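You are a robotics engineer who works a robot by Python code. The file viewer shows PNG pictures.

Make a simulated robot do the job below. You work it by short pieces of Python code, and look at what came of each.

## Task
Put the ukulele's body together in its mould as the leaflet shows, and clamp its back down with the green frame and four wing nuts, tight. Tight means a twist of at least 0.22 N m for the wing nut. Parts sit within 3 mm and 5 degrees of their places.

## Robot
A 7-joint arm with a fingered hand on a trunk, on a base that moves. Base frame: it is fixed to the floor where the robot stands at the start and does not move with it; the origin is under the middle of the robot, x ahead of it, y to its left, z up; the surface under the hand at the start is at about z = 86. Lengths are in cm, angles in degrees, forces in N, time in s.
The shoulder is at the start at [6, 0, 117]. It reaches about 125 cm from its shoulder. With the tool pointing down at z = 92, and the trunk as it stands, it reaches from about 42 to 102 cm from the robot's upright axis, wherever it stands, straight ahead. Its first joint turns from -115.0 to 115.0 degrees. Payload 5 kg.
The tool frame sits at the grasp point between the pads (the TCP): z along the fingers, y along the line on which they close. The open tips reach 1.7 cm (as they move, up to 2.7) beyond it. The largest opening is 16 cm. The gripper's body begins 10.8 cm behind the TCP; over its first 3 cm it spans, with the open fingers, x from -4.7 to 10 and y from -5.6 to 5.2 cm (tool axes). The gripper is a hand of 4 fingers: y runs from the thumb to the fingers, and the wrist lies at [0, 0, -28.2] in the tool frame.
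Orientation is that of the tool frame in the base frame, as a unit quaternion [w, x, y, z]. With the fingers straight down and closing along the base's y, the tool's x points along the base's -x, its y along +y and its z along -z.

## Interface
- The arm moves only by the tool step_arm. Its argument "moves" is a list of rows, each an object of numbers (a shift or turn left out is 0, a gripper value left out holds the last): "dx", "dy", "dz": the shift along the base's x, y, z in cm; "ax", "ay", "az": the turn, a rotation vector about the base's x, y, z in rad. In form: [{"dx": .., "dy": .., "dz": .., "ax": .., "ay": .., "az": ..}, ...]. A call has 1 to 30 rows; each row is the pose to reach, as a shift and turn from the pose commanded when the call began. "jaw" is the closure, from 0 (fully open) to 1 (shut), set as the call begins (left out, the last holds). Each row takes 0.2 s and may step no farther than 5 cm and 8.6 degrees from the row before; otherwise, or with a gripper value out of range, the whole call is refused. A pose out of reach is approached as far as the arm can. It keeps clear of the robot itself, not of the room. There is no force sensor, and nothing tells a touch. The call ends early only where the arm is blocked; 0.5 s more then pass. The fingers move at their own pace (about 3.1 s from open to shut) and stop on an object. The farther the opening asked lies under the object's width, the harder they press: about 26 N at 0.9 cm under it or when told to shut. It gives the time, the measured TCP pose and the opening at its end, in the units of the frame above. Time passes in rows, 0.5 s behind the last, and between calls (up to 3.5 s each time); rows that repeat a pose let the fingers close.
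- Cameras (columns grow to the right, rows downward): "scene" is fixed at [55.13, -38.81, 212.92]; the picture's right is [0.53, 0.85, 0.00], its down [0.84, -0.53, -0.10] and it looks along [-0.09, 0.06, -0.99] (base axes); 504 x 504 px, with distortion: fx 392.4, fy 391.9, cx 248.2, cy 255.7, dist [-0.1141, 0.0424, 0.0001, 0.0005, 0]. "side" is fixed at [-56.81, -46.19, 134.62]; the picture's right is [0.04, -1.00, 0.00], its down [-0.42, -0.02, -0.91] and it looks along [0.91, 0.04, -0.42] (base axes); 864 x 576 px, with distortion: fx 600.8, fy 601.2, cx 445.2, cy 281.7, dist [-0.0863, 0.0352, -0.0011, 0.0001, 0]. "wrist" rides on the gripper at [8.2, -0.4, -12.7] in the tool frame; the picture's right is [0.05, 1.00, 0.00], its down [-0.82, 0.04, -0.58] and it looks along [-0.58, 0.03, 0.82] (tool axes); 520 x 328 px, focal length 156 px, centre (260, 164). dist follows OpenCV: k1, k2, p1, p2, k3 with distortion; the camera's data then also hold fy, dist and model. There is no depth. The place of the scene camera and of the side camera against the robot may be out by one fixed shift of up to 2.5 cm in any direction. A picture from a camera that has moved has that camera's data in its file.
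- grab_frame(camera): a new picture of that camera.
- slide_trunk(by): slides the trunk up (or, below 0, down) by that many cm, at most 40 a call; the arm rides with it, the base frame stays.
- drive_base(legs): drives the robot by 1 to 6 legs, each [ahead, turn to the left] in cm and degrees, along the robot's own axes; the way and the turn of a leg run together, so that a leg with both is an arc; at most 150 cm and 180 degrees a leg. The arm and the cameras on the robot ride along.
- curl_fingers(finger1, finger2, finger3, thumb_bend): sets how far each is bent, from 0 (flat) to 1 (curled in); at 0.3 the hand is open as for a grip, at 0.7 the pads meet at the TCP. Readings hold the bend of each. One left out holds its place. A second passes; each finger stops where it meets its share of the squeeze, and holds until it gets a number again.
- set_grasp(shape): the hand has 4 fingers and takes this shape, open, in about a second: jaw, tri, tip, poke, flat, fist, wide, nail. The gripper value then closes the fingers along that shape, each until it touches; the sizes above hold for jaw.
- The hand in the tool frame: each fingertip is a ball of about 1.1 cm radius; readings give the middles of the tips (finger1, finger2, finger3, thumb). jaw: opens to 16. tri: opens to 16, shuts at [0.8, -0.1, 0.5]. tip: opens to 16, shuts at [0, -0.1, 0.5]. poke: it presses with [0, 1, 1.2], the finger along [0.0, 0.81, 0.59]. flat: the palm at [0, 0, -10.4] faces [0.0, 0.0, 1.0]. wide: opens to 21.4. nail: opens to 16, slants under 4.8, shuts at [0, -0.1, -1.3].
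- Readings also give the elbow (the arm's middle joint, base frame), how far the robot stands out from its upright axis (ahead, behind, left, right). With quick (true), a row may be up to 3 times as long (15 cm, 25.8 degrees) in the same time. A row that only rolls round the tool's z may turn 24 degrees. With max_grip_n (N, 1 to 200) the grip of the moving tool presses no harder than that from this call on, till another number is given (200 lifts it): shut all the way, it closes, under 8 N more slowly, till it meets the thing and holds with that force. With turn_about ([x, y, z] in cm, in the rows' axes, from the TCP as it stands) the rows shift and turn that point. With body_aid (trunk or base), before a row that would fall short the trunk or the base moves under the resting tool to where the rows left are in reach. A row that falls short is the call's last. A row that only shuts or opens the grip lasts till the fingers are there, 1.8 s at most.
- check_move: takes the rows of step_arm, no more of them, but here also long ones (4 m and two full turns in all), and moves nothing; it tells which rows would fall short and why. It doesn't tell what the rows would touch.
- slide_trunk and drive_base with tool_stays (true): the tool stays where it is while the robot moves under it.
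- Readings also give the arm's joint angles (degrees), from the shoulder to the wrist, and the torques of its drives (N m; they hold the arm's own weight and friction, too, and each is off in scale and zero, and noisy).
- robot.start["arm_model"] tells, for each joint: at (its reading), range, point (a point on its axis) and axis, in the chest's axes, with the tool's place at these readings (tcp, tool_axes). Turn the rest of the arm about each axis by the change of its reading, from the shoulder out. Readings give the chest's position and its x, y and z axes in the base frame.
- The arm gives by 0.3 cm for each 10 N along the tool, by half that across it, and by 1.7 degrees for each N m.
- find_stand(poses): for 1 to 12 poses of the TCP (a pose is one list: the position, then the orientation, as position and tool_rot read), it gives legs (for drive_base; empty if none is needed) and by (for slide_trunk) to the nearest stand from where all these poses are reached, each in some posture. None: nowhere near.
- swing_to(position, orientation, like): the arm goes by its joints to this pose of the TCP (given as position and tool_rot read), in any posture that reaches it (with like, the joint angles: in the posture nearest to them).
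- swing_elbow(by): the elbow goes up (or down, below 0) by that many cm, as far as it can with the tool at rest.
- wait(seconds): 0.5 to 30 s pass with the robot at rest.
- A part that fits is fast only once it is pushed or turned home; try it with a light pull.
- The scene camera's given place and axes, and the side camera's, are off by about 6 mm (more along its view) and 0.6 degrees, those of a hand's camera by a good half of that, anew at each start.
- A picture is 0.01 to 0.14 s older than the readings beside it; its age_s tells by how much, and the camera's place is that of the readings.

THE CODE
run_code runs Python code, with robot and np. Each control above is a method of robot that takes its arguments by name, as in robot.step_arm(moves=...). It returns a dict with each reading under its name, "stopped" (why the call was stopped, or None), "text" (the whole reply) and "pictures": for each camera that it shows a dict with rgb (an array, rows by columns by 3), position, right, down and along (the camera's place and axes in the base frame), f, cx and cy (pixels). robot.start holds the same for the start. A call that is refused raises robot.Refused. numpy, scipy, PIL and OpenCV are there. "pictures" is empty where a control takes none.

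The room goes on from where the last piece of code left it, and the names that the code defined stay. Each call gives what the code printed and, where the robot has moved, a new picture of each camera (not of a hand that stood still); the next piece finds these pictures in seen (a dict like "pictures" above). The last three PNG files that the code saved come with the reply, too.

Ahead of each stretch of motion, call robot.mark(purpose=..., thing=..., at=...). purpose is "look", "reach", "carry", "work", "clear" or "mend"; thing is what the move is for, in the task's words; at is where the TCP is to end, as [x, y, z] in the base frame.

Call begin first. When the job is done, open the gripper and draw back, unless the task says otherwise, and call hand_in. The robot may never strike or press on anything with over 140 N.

Request:
begin()

```text
The code runs in /workdir/runs/start0.
t: 0.0
position: [63.7, -4.4, 116.58]
tool_rot: [0.0, 0.0, 1.0, 0.001]
finger_gap: 16.02
shape: jaw
bend: [0.3, 0.3, 0.3, 0.3]
fingertips: [[2.91, 9.0, 0.71], [0.01, 8.97, 0.68], [-2.98, 8.93, 0.72], [0.0, -9.22, 0.41]]
joint angles: [22.5, 14.5, 21.1, 107.0, -5.9, 59.6, -88.9]
joint torques: [-1.45, -25.24, 2.57, -12.75, -0.54, 0.34, 0.15]
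elbow: [21.72, -5.13, 164.2]
trunk travel left (down, up): [-52.5, 46.5]
robot x, y, heading: [0.07, 0.01, 0.1]
stands out: [68.8, 31.0, 35.0, 35.0]
chest position: [0.1, 0.07, 117.04]
chest axes: [[1.0, 0.0, -0.0001], [0.0, 1.0, 0.0], [0.0001, 0.0, 1.0]]
at 0 s; pictures: scene, wrist, side
```

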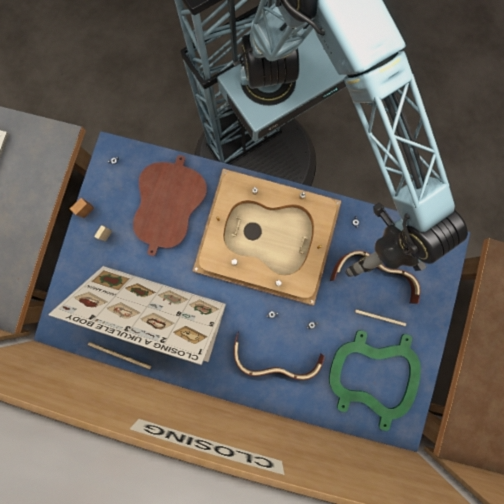

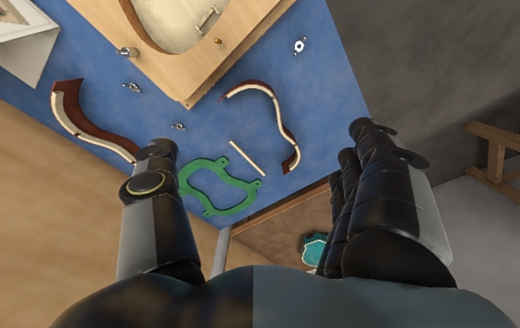

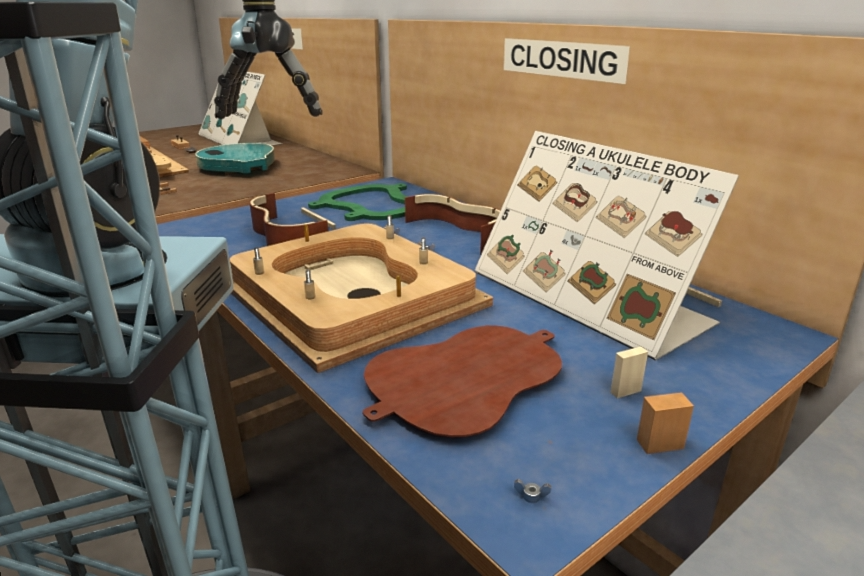

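```python
import numpy as np, cv2, json
from PIL import Image
st=robot.start
print(st.keys())
for k,v in st['pictures'].items():
    print(k,{a:(b if a!='rgb' else b.shape) for a,b in v.items()})
print(st['arm_model'])
def crop(img,box,s,name):
    x0,y0,x1,y1=box
    c=img[y0:y1,x0:x1]
    c=cv2.resize(c,None,fx=s,fy=s,interpolation=cv2.INTER_CUBIC)
    Image.fromarray(c).save(name)
crop(st['pictures']['side']['rgb'],(465,120,750,365),5,'leaf.png')
crop(st['pictures']['scene']['rgb'],(30,110,480,460),3,'scene.png')
```

```text
dict_keys(['stopped', 'text', 't', 'position', 'tool_rot', 'finger_gap', 'shape', 'bend', 'fingertips', 'joint angles', 'joint torques', 'elbow', 'trunk travel left (down, up)', 'robot x, y, heading', 'stands out', 'chest position', 'chest axes', 'pictures', 'arm_model'])
scene {'position': array([ 55.13, -38.81, 212.92]), 'right': array([0.5322, 0.8466, 0.    ]), 'down': array([ 0.842 , -0.5293, -0.1045]), 'along': array([-0.0885,  0.0556, -0.9945]), 'f': 392.4, 'cx': 248.2, 'cy': 255.7, 'fy': 391.9, 'dist': array([-1.141e-01,  4.240e-02,  1.000e-04,  5.000e-04,  0.000e+00]), 'model': 'radial', 'age_s': 0.097, 'rgb': (504, 504, 3)}
wrist {'position': array([ 55.56,  -4.9 , 129.21]), 'right': array([-0.0534,  0.9986,  0.0019]), 'down': array([0.8157, 0.0426, 0.5769]), 'along': array([ 0.576 ,  0.0324, -0.8168]), 'f': 156.4, 'cx': 260.0, 'cy': 164.0, 'age_s': 0.024, 'rgb': (328, 520, 3)}
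side {'position': array([-56.81, -46.19, 134.62]), 'right': array([ 0.0399, -0.9992,  0.    ]), 'down': array([-0.4184, -0.0167, -0.9081]), 'along': array([ 0.9074,  0.0363, -0.4187]), 'f': 600.8, 'cx': 445.2, 'cy': 281.7, 'fy': 601.2, 'dist': array([-0.0863,  0.0352, -0.0011,  0.0001,  0.    ]), 'model': 'radial', 'age_s': 0.057, 'rgb': (576, 864, 3)}
{'at': [22.46, 14.52, 21.15, 106.99, -5.94, 59.56, -88.92], 'range': [[-112.0, 112.0], [-18.0, 155.0], [-147.0, 147.0], [2.0, 147.0], [-164.0, 164.0], [-115.0, 115.0], [-172.0, 172.0]], 'point': [[5.99, 0.0, -9.99], [5.99, 0.0, 0.01], [9.46, -1.44, 14.51], [21.75, -4.84, 47.33], [36.65, -4.99, 43.56], [63.66, -4.46, 27.69], [63.67, -4.45, 20.69]], 'axis': [[0.0001, 0.0, -1.0], [0.382, 0.9242, 0.0001], [0.2316, -0.0958, 0.9681], [0.0335, 0.9953, 0.0905], [0.8621, 0.017, -0.5064], [-0.0191, 0.9998, 0.0012], [0.0002, 0.0012, -1.0]], 'slides': [False, False, False, False, False, False, False], 'tcp': [63.67, -4.43, -0.48], 'tool_axes': [[-1.0, -0.0002, -0.0002], [-0.0002, 1.0, 0.0012], [0.0002, 0.0012, -1.0]]}
at 0 s; pictures: leaf.png, scene.png
```

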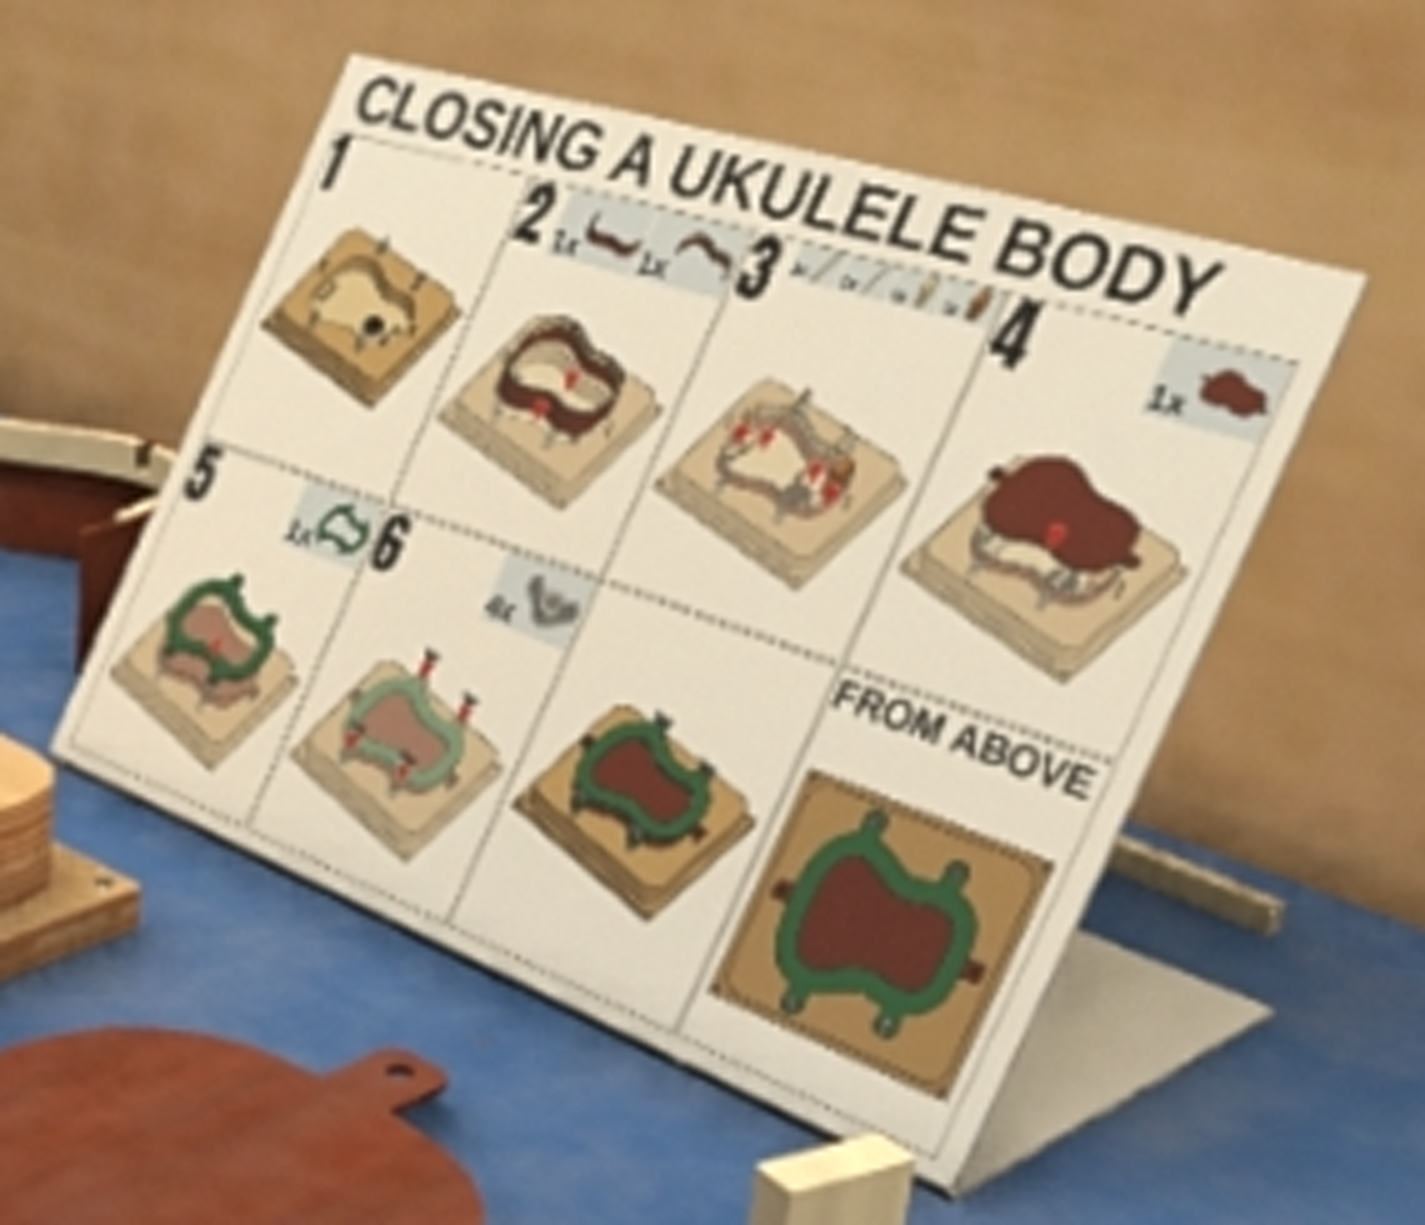

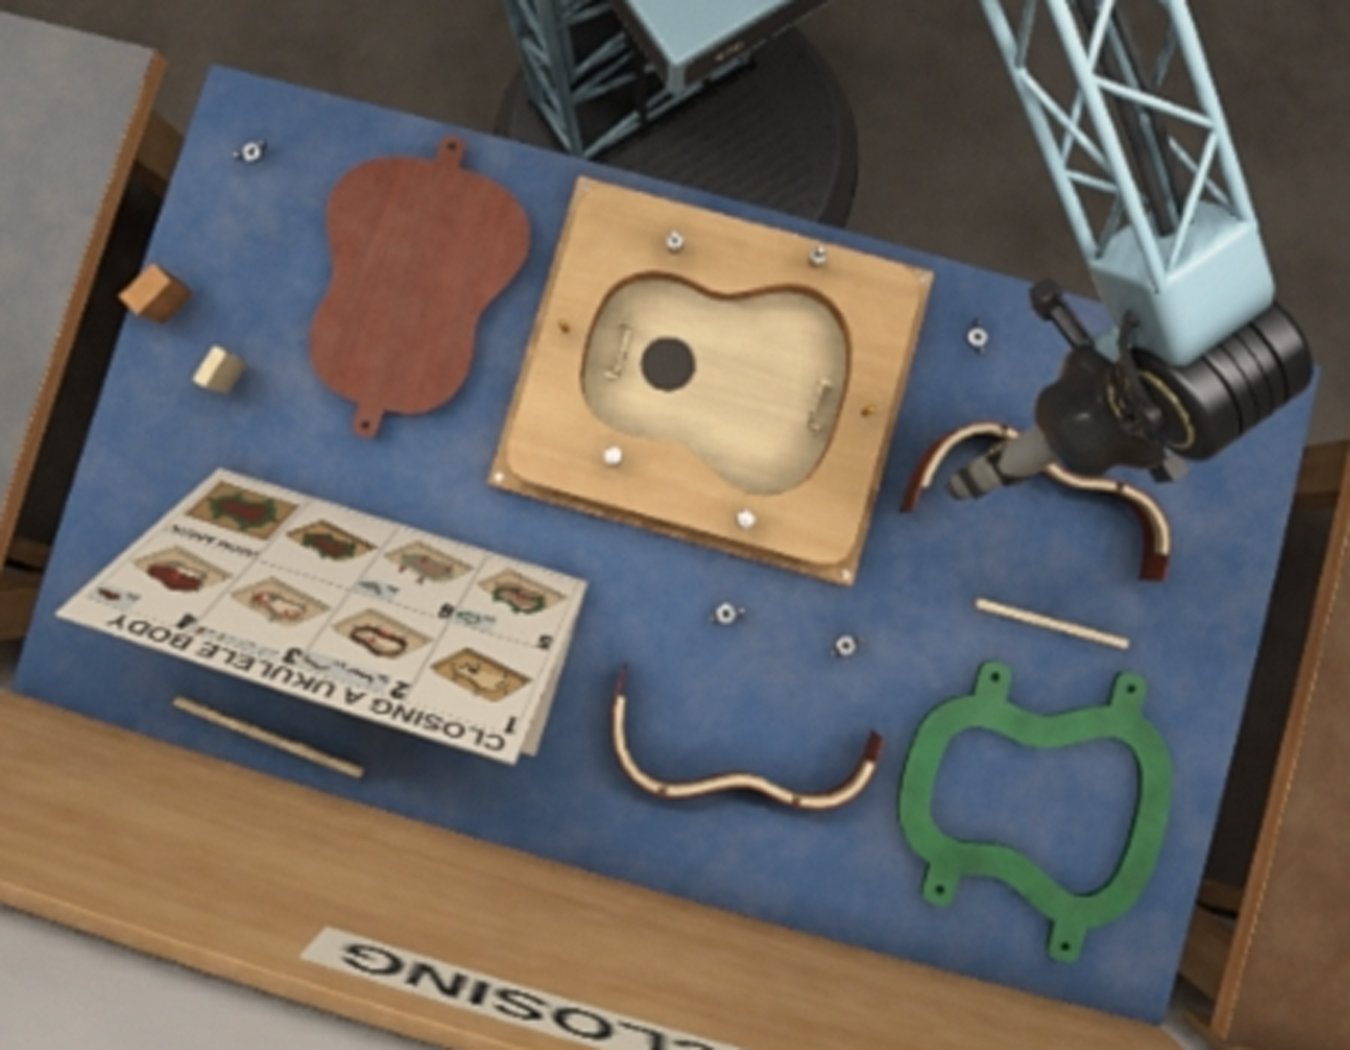

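```python
import time
t0=time.time()
r=robot.grab_frame(camera='side')
print(r.keys(), r['text'][:300], time.time()-t0)
print({k:(v.keys()) for k,v in r['pictures'].items()})
def avg(cam,n=6):
    acc=None
    for i in range(n):
        r=robot.grab_frame(camera=cam)
        p=r['pictures'][cam]
        a=p['rgb'].astype(np.float32)
        acc=a if acc is None else acc+a
    q=dict(p); q['rgb']=np.clip(acc/n+0.5,0,255).astype(np.uint8); q['f32']=acc/n
    return q
S0=avg('side',8); C0=avg('scene',8); W0=avg('wrist',8)
print(time.time()-t0)
def crop(img,box,s,name,interp=cv2.INTER_LANCZOS4):
    x0,y0,x1,y1=box
    c=img[y0:y1,x0:x1]
    c=cv2.resize(c,None,fx=s,fy=s,interpolation=interp)
    Image.fromarray(c).save(name)
crop(S0['rgb'],(550,150,680,250),10,'leaf.png')
crop(S0['rgb'],(220,170,510,380),5,'mould.png')
crop(W0['rgb'],(30,0,340,240),4,'w.png')
```

```text
dict_keys(['stopped', 'text', 'taken', 'pictures']) taken 0.9917192459106445
{'side': dict_keys(['position', 'right', 'down', 'along', 'f', 'cx', 'cy', 'fy', 'dist', 'model', 'age_s', 'rgb'])}
10.056419849395752
at 0 s; pictures: leaf.png, mould.png, w.png
```

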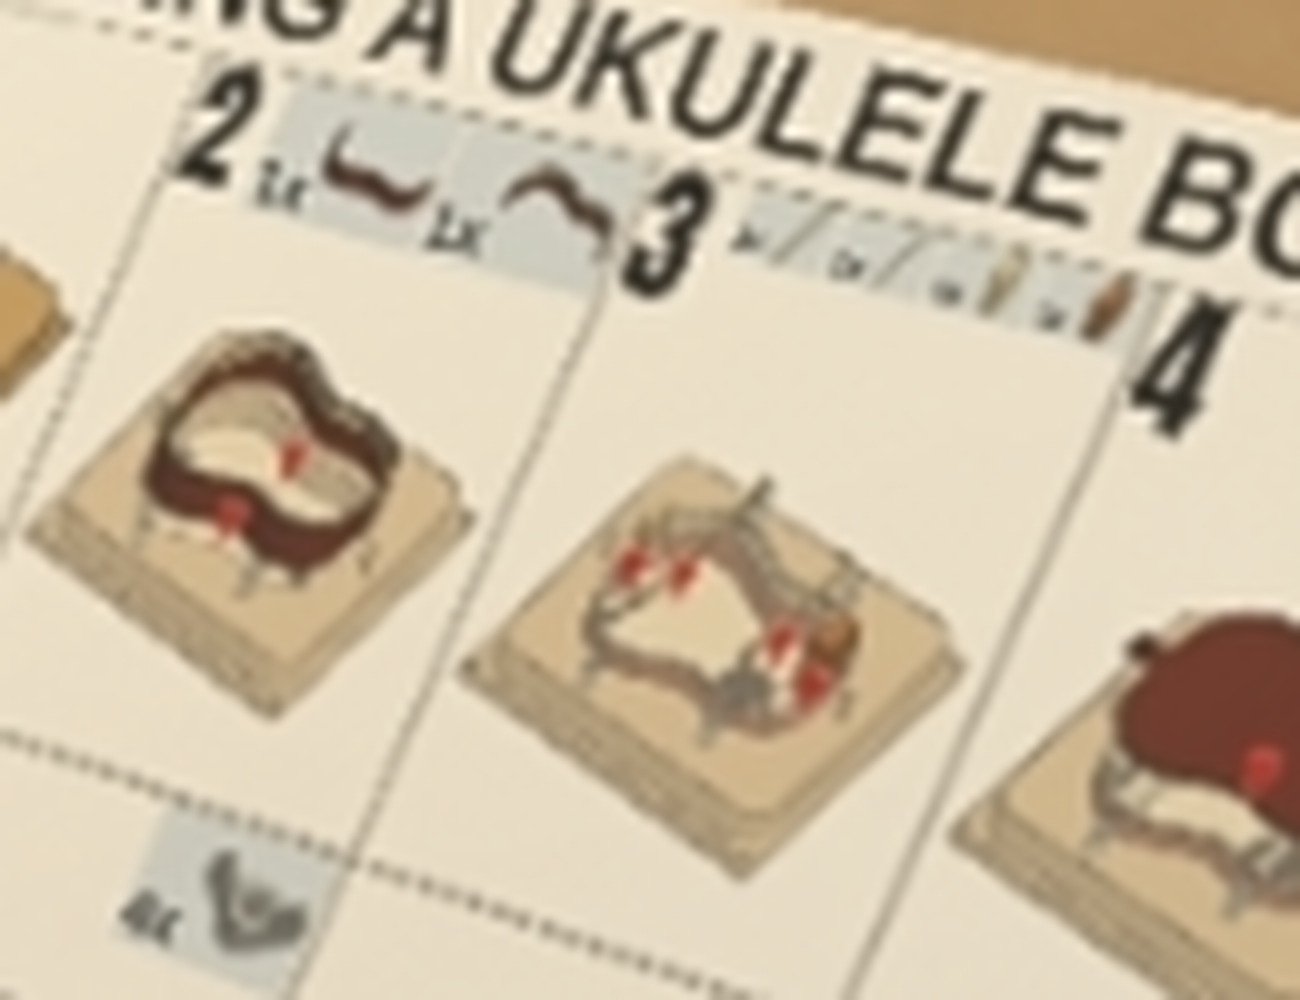

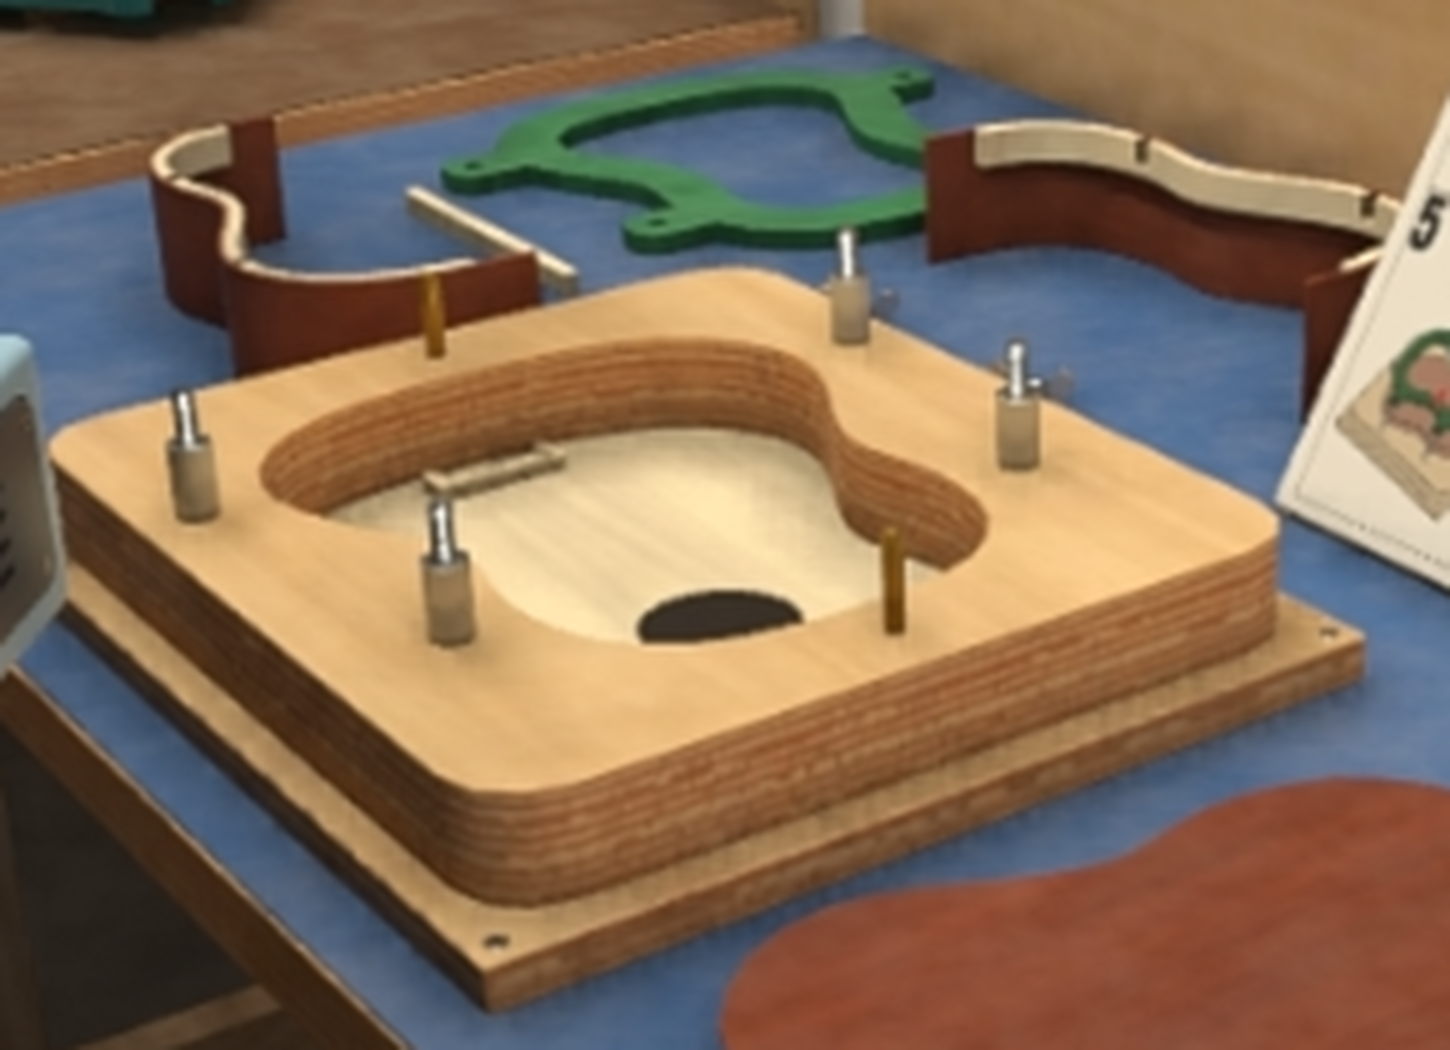

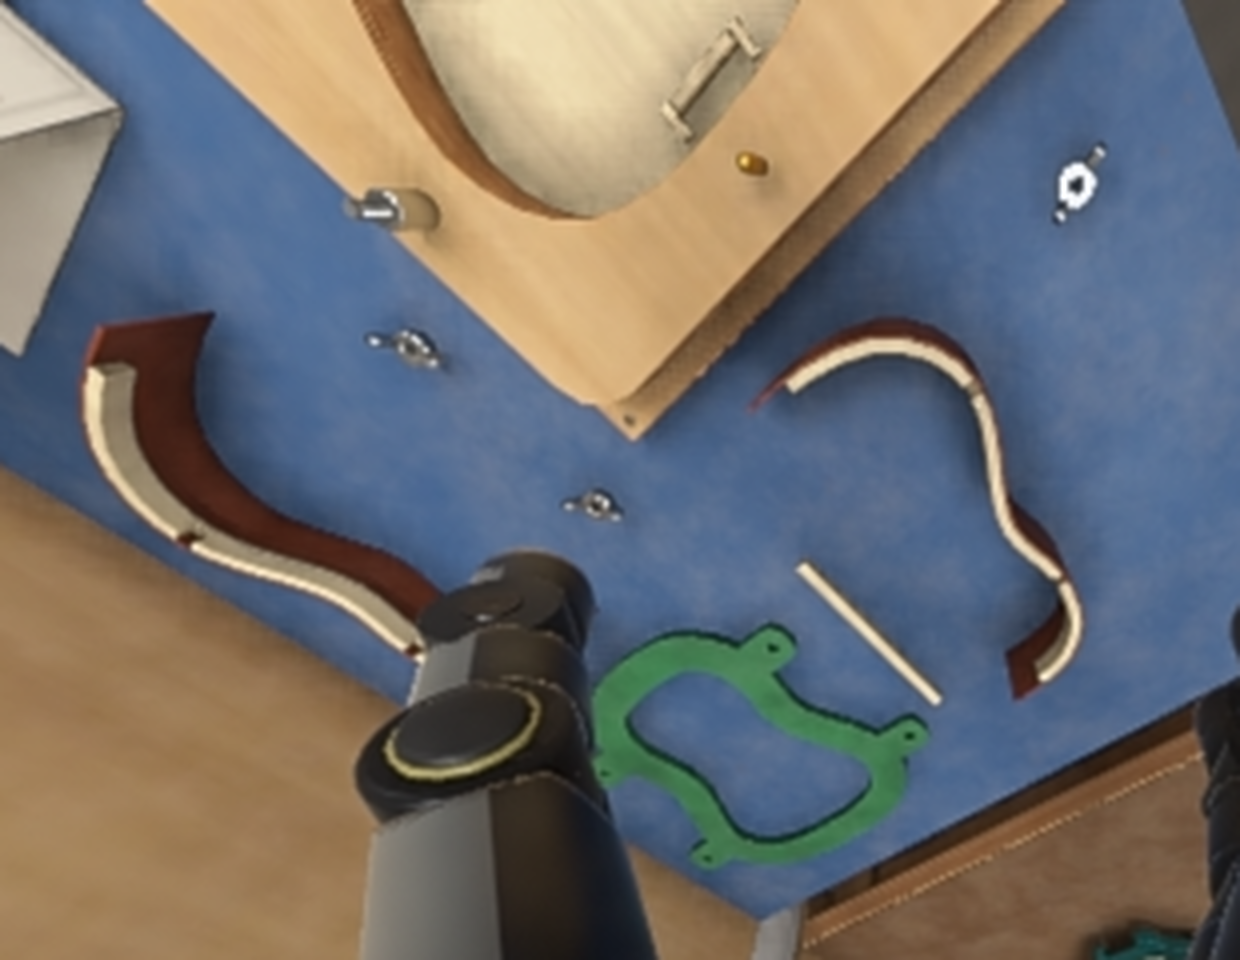

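```python
import pickle
from scipy.spatial.transform import Rotation as Rot
from scipy.optimize import least_squares
np.set_printoptions(precision=3,suppress=True,linewidth=160)
class Cam:
    def __init__(s,p):
        s.p=np.array(p['position'],float)
        R=np.array([p['right'],p['down'],p['along']],float)
        u,_,vt=np.linalg.svd(R); s.R=u@vt   # world->cam
        s.f=p['f']; s.fy=p.get('fy',p['f']); s.cx=p['cx']; s.cy=p['cy']
        s.d=np.array(p.get('dist',[0,0,0,0,0]),float)
    def copy(s):
        import copy; return copy.deepcopy(s)
    def proj(s,X):
        X=np.asarray(X,float); Y=(X-s.p)@s.R.T
        x=Y[...,0]/Y[...,2]; y=Y[...,1]/Y[...,2]
        k1,k2,p1,p2,k3=s.d; r2=x*x+y*y; g=1+k1*r2+k2*r2*r2+k3*r2**3
        xd=x*g+2*p1*x*y+p2*(r2+2*x*x); yd=y*g+p1*(r2+2*y*y)+2*p2*x*y
        return np.stack([s.f*xd+s.cx,s.fy*yd+s.cy],-1)
    def ray(s,uv):
        uv=np.asarray(uv,float); xd=(uv[...,0]-s.cx)/s.f; yd=(uv[...,1]-s.cy)/s.fy
        x=xd.copy(); y=yd.copy(); k1,k2,p1,p2,k3=s.d
        for i in range(15):
            r2=x*x+y*y; g=1+k1*r2+k2*r2*r2+k3*r2**3
            x=(xd-2*p1*x*y-p2*(r2+2*x*x))/g; y=(yd-p1*(r2+2*y*y)-2*p2*x*y)/g
        d=np.stack([x,y,np.ones_like(x)],-1)@s.R
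        return d/np.linalg.norm(d,axis=-1,keepdims=True)
    def onz(s,uv,z):
        d=s.ray(uv); t=(z-s.p[2])/d[...,2]; return s.p+d*t[...,None]
def tri(obs):
    A=np.zeros((3,3)); b=np.zeros(3)
    for c,uv in obs:
        d=c.ray(uv); M=np.eye(3)-np.outer(d,d); A+=M; b+=M@c.p
    X=np.linalg.solve(A,b)
    return X,[c.proj(X)-np.array(uv) for c,uv in obs]
from PIL import ImageDraw
def zoom(img,box,s,name=None,step=10,pts=None,lines=None,gain=1.0,grid=True):
    x0,y0,x1,y1=[int(v) for v in box]
    H,W=img.shape[:2]
    M=np.array([[s,0,(-x0+0.5)*s-0.5],[0,s,(-y0+0.5)*s-0.5]],float)
    c=cv2.warpAffine(img.astype(np.float32),M,(int((x1-x0)*s),int((y1-y0)*s)),flags=cv2.INTER_CUBIC)
    c=np.clip(c,0,255)
    if gain!=1: c=255*(c/255)**(1/gain)
    im=Image.fromarray(c.astype(np.uint8)); d=ImageDraw.Draw(im)
    T=lambda p:((p[0]-x0+0.5)*s-0.5,(p[1]-y0+0.5)*s-0.5)
    if grid:
        for x in range((x0//step+1)*step,x1,step):
            X=T((x,0))[0]; d.line([(X,0),(X,8)],fill=(255,255,0)); d.text((X+2,8),str(x),fill=(255,255,0))
            for y in range((y0//step+1)*step,y1,step):
                Y=T((0,y))[1]; d.point([(X,Y),(X+1,Y),(X,Y+1),(X+1,Y+1)],fill=(255,0,255))
        for y in range((y0//step+1)*step,y1,step):
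            Y=T((0,y))[1]; d.line([(0,Y),(8,Y)],fill=(255,255,0)); d.text((10,Y-5),str(y),fill=(255,255,0))
    if pts is not None:
        for p in pts:
            X,Y=T(p); d.line([(X-4,Y),(X+4,Y)],fill=(255,0,0)); d.line([(X,Y-4),(X,Y+4)],fill=(255,0,0))
    if lines is not None:
        cols=[(255,0,0),(0,255,0),(0,255,255),(255,0,255),(255,255,0),(255,128,0)]
        for i,L in enumerate(lines):
            if isinstance(L,tuple): L,col=L
            else: col=cols[i%6]
            d.line([T(p) for p in L],fill=col)
    if name: im.save(name)
    return im
cS=Cam(S0); cC=Cam(C0); cW=Cam(W0)
zoom(S0['f32'],(225,205,375,380),8,'a.png')
zoom(S0['f32'],(360,205,510,350),8,'b.png')
zoom(C0['f32'],(185,160,350,315),8,'c.png')
```

```text
at 0 s; pictures: a.png, b.png, c.png
```

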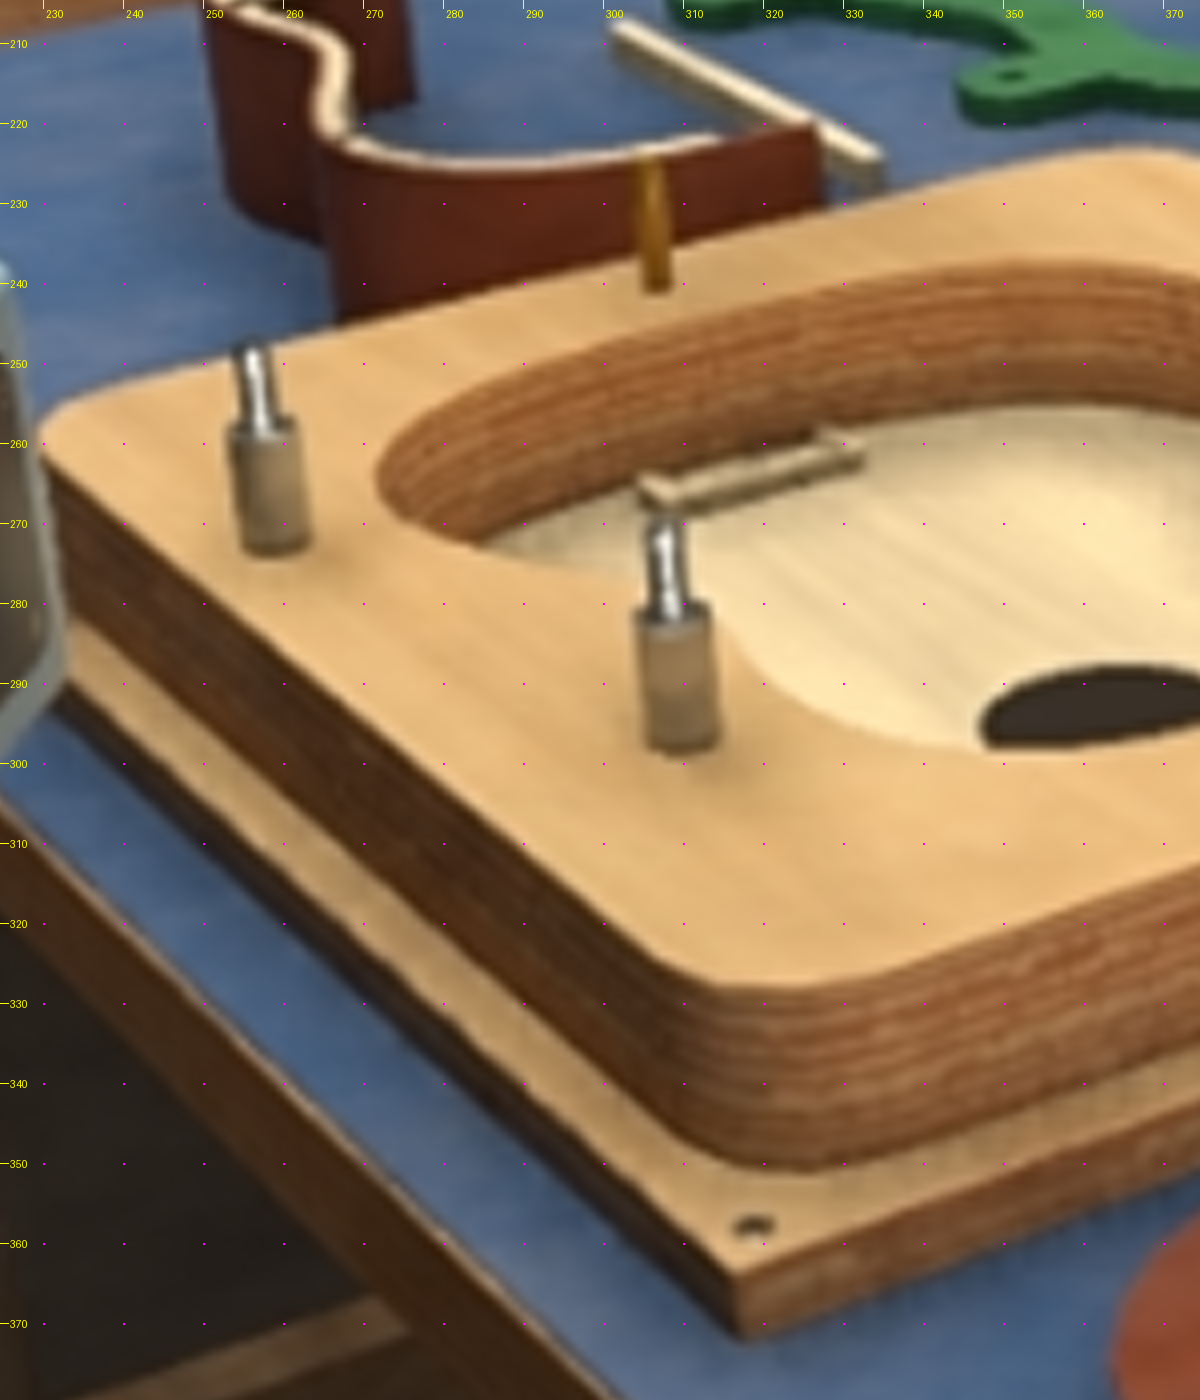

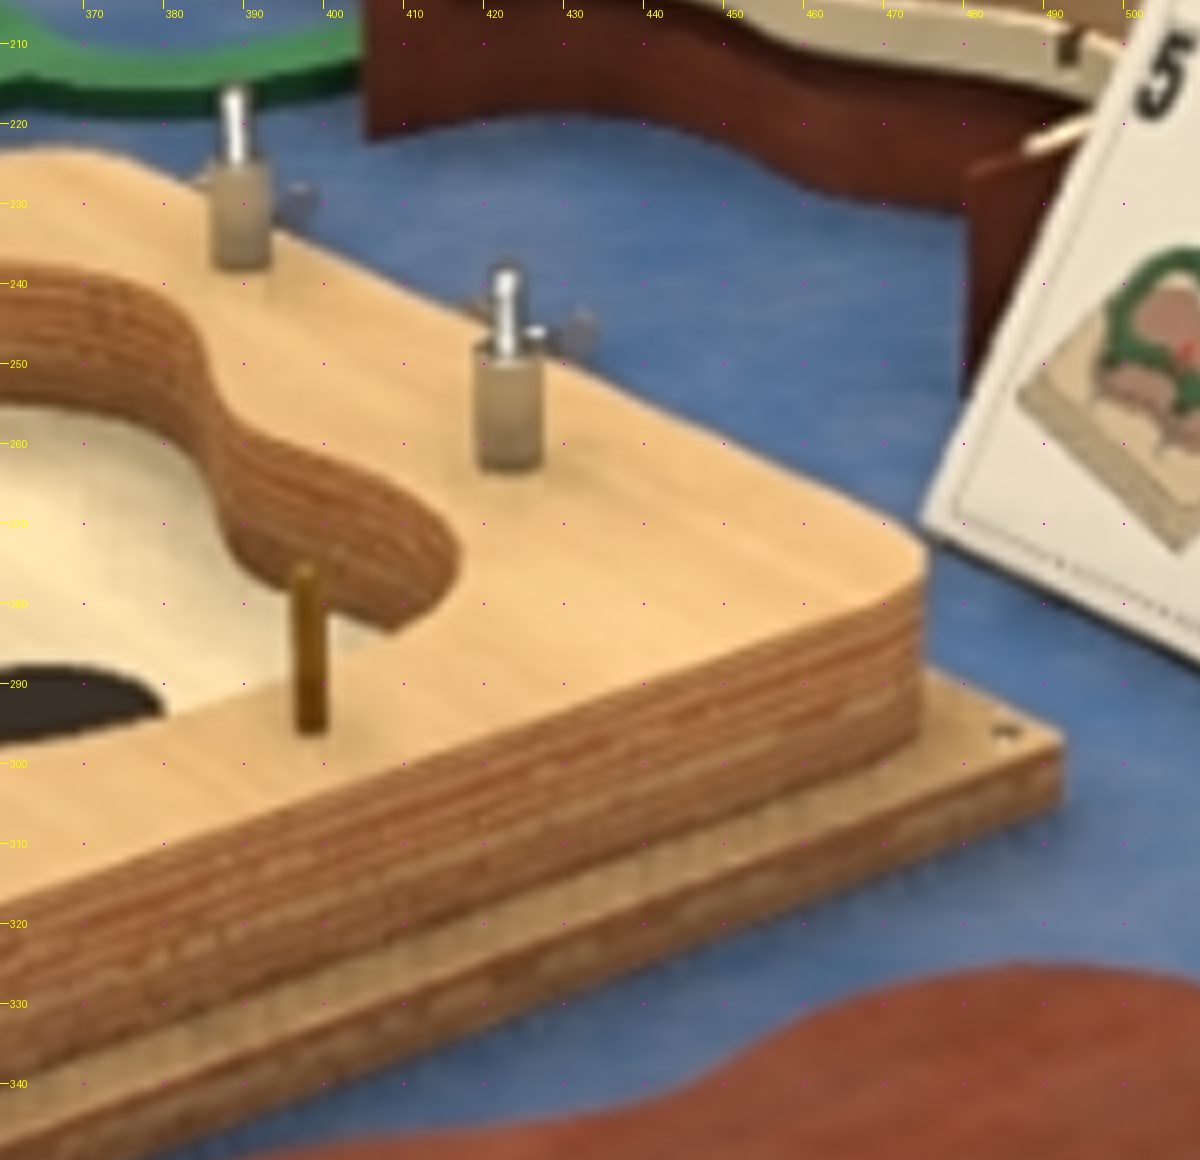

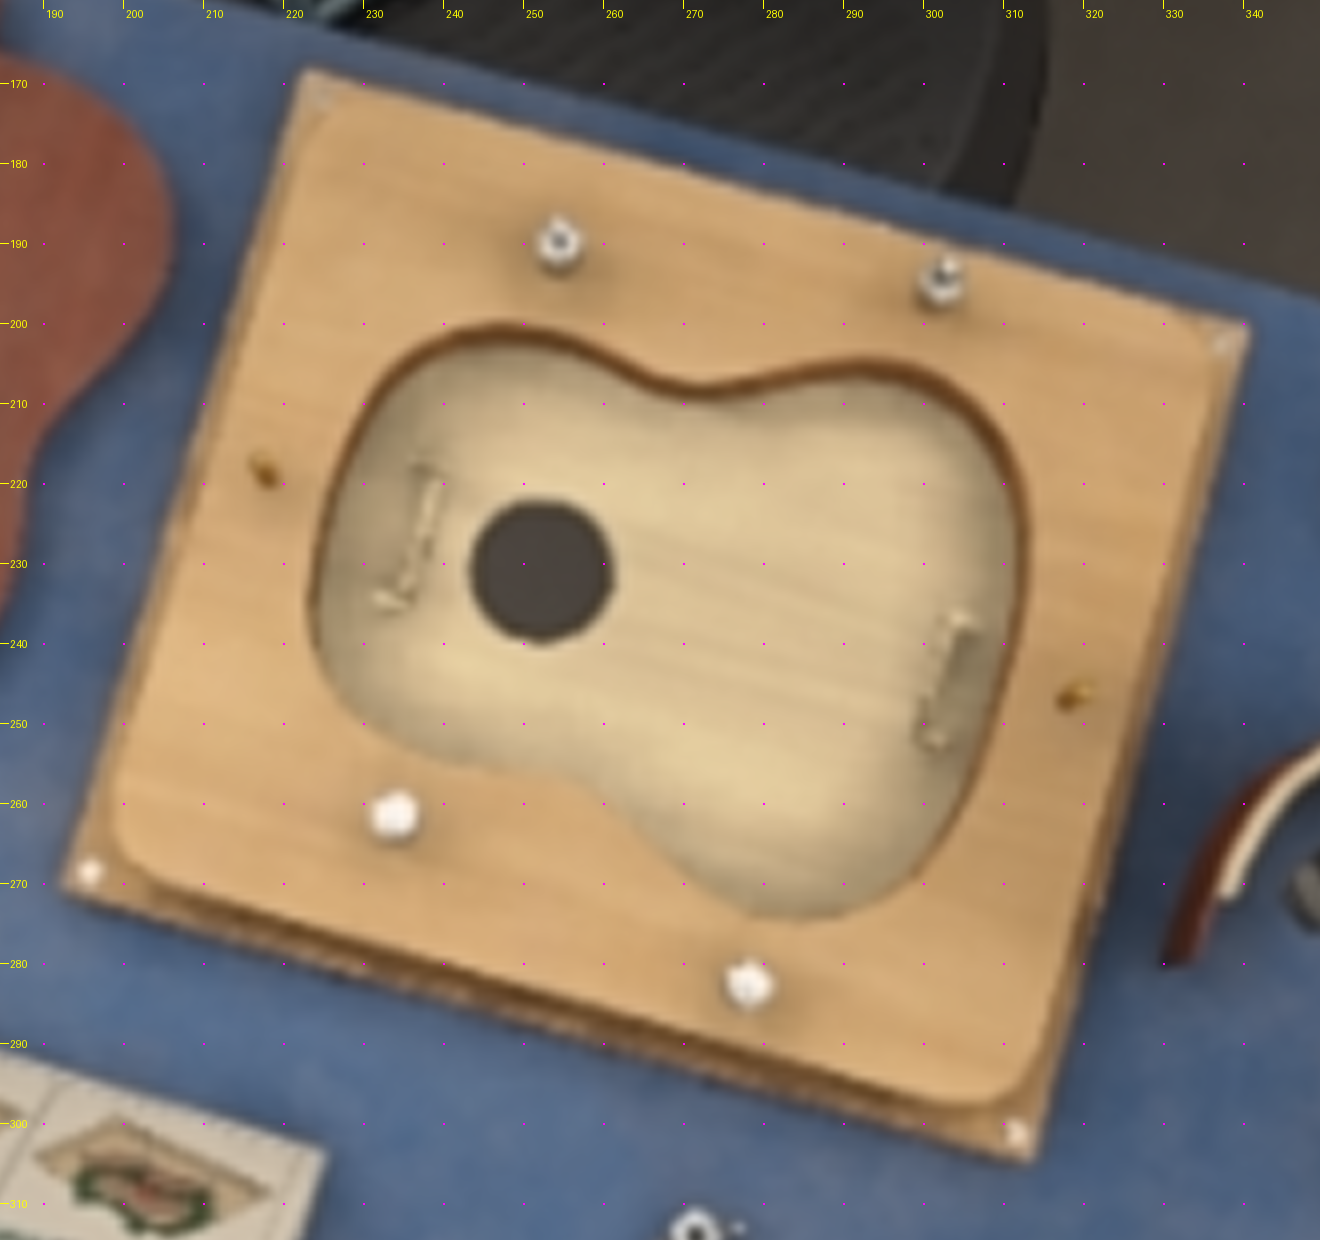

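```python
zoom(S0['f32'],(350,310,710,520),4,'a.png',step=20)
zoom(S0['f32'],(240,170,520,260),5.5,'b.png')
zoom(C0['f32'],(55,140,220,270),8,'c.png')
```

```text
at 0 s; pictures: a.png, b.png, c.png
```

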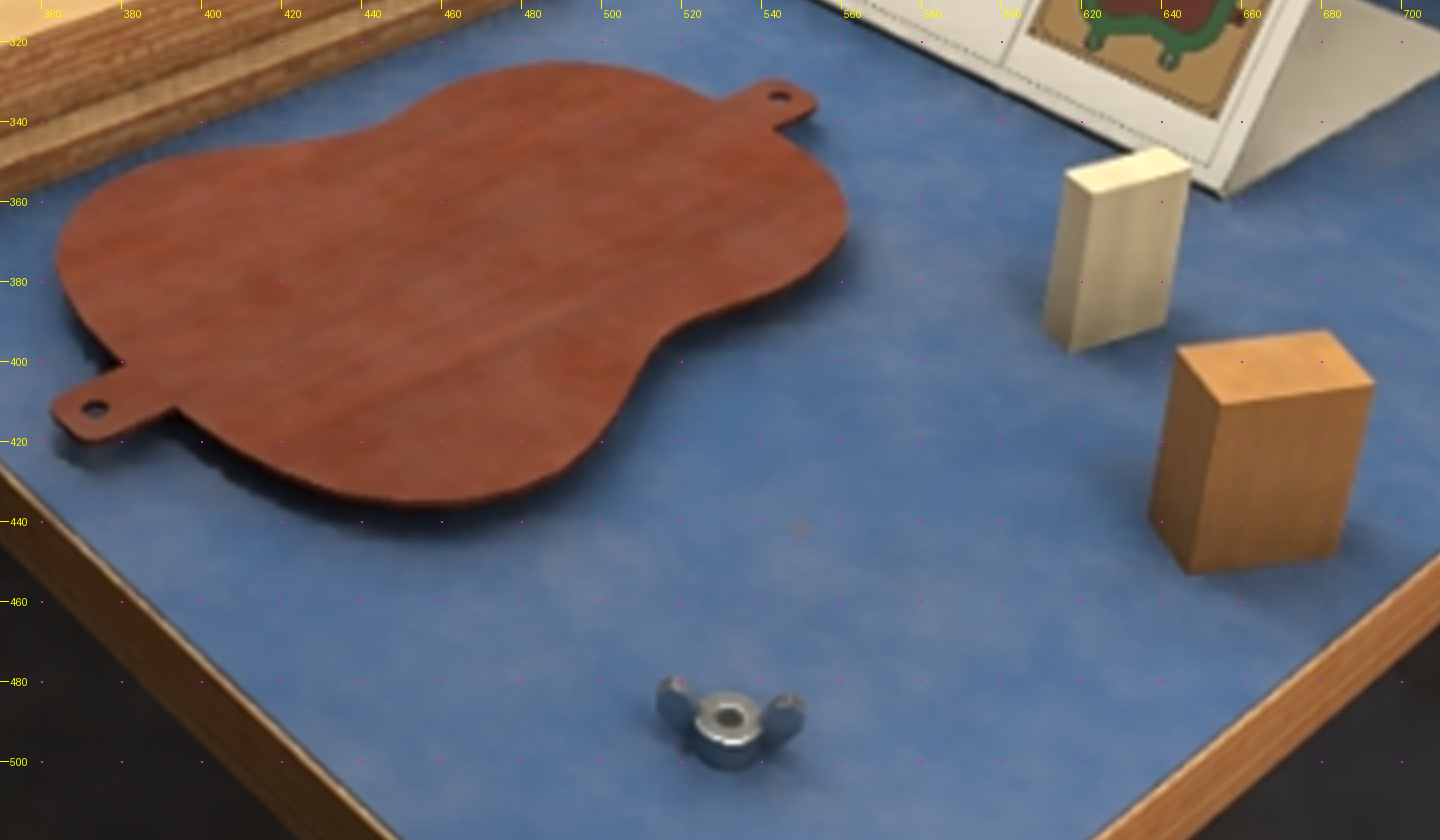

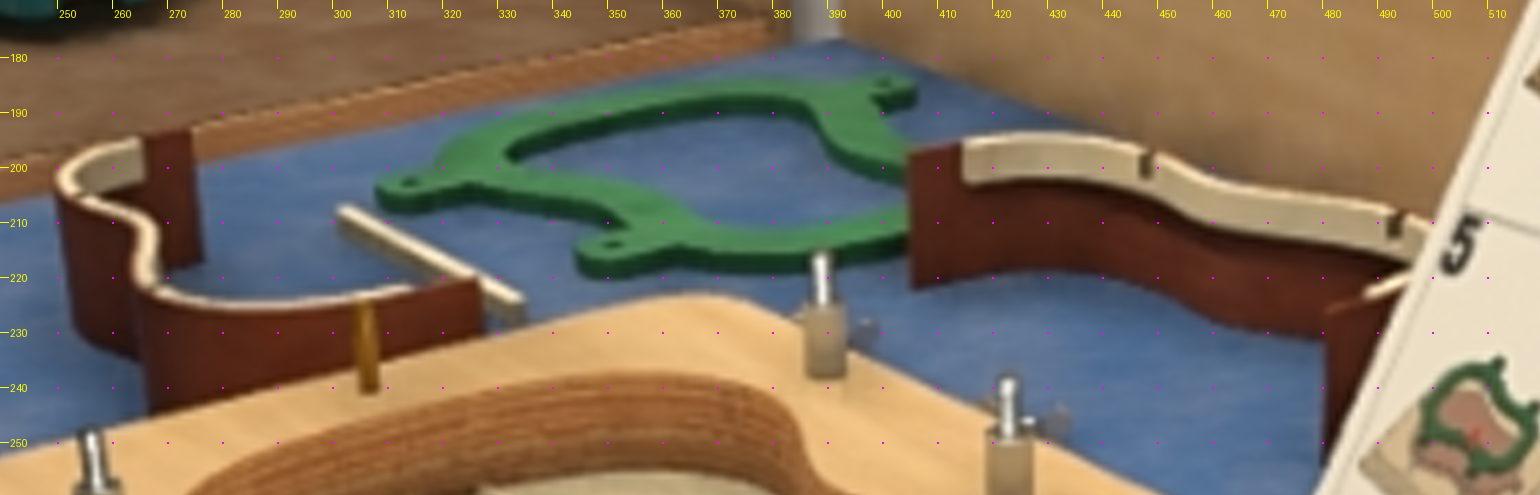

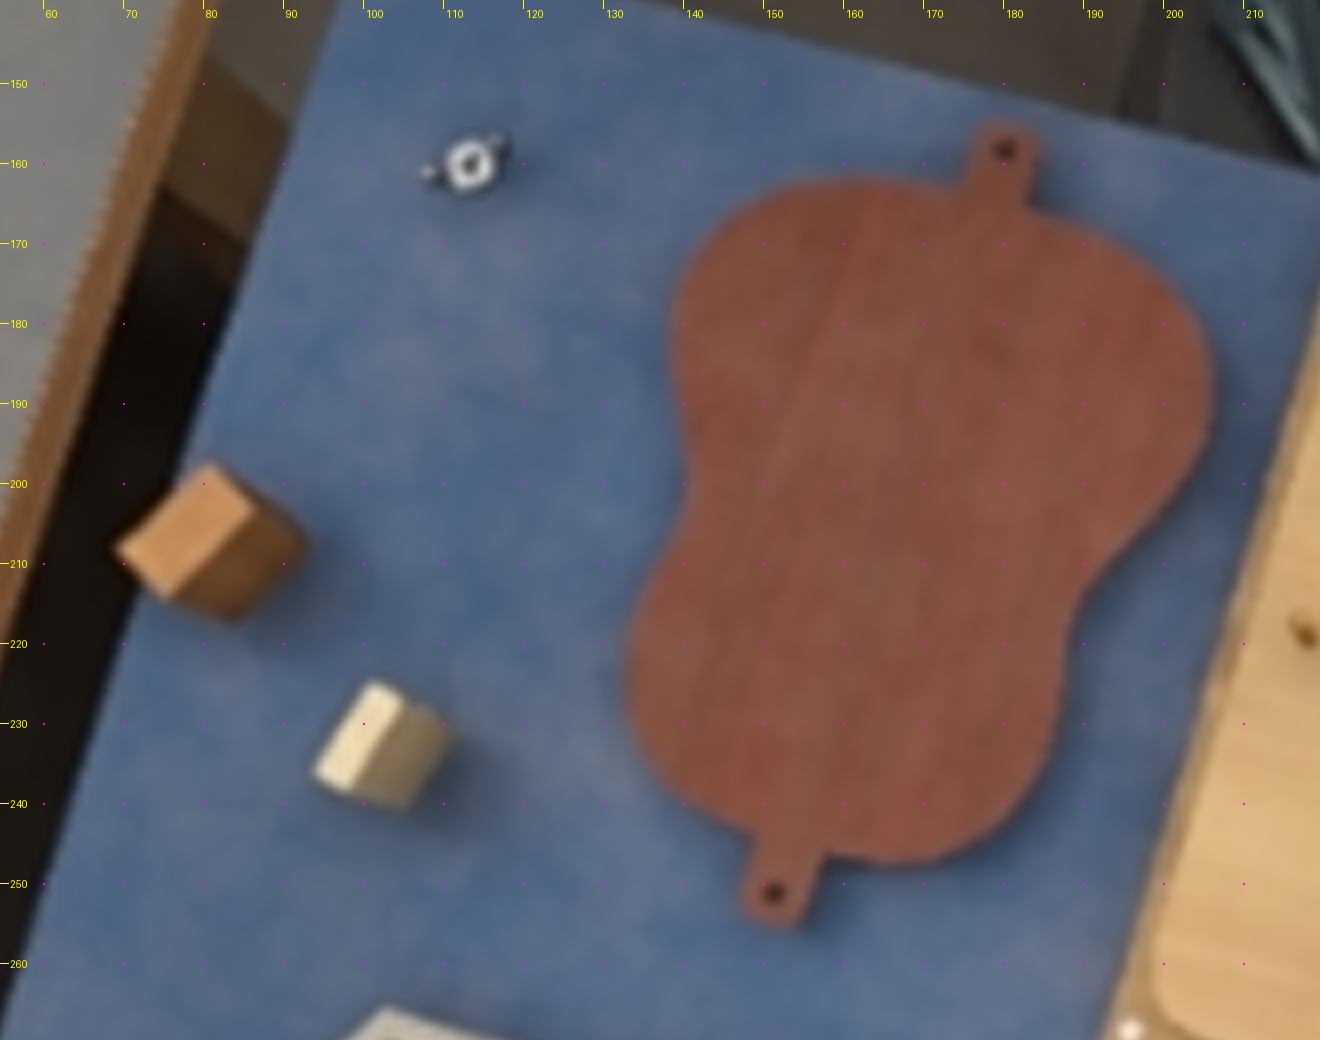

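```python
zoom(C0['f32'],(315,205,440,440),6,'a.png')
zoom(C0['f32'],(75,295,345,395),5.5,'b.png')
zoom(W0['f32'],(100,0,330,225),6,'c.png')
```

```text
at 0 s; pictures: a.png, b.png, c.png
```

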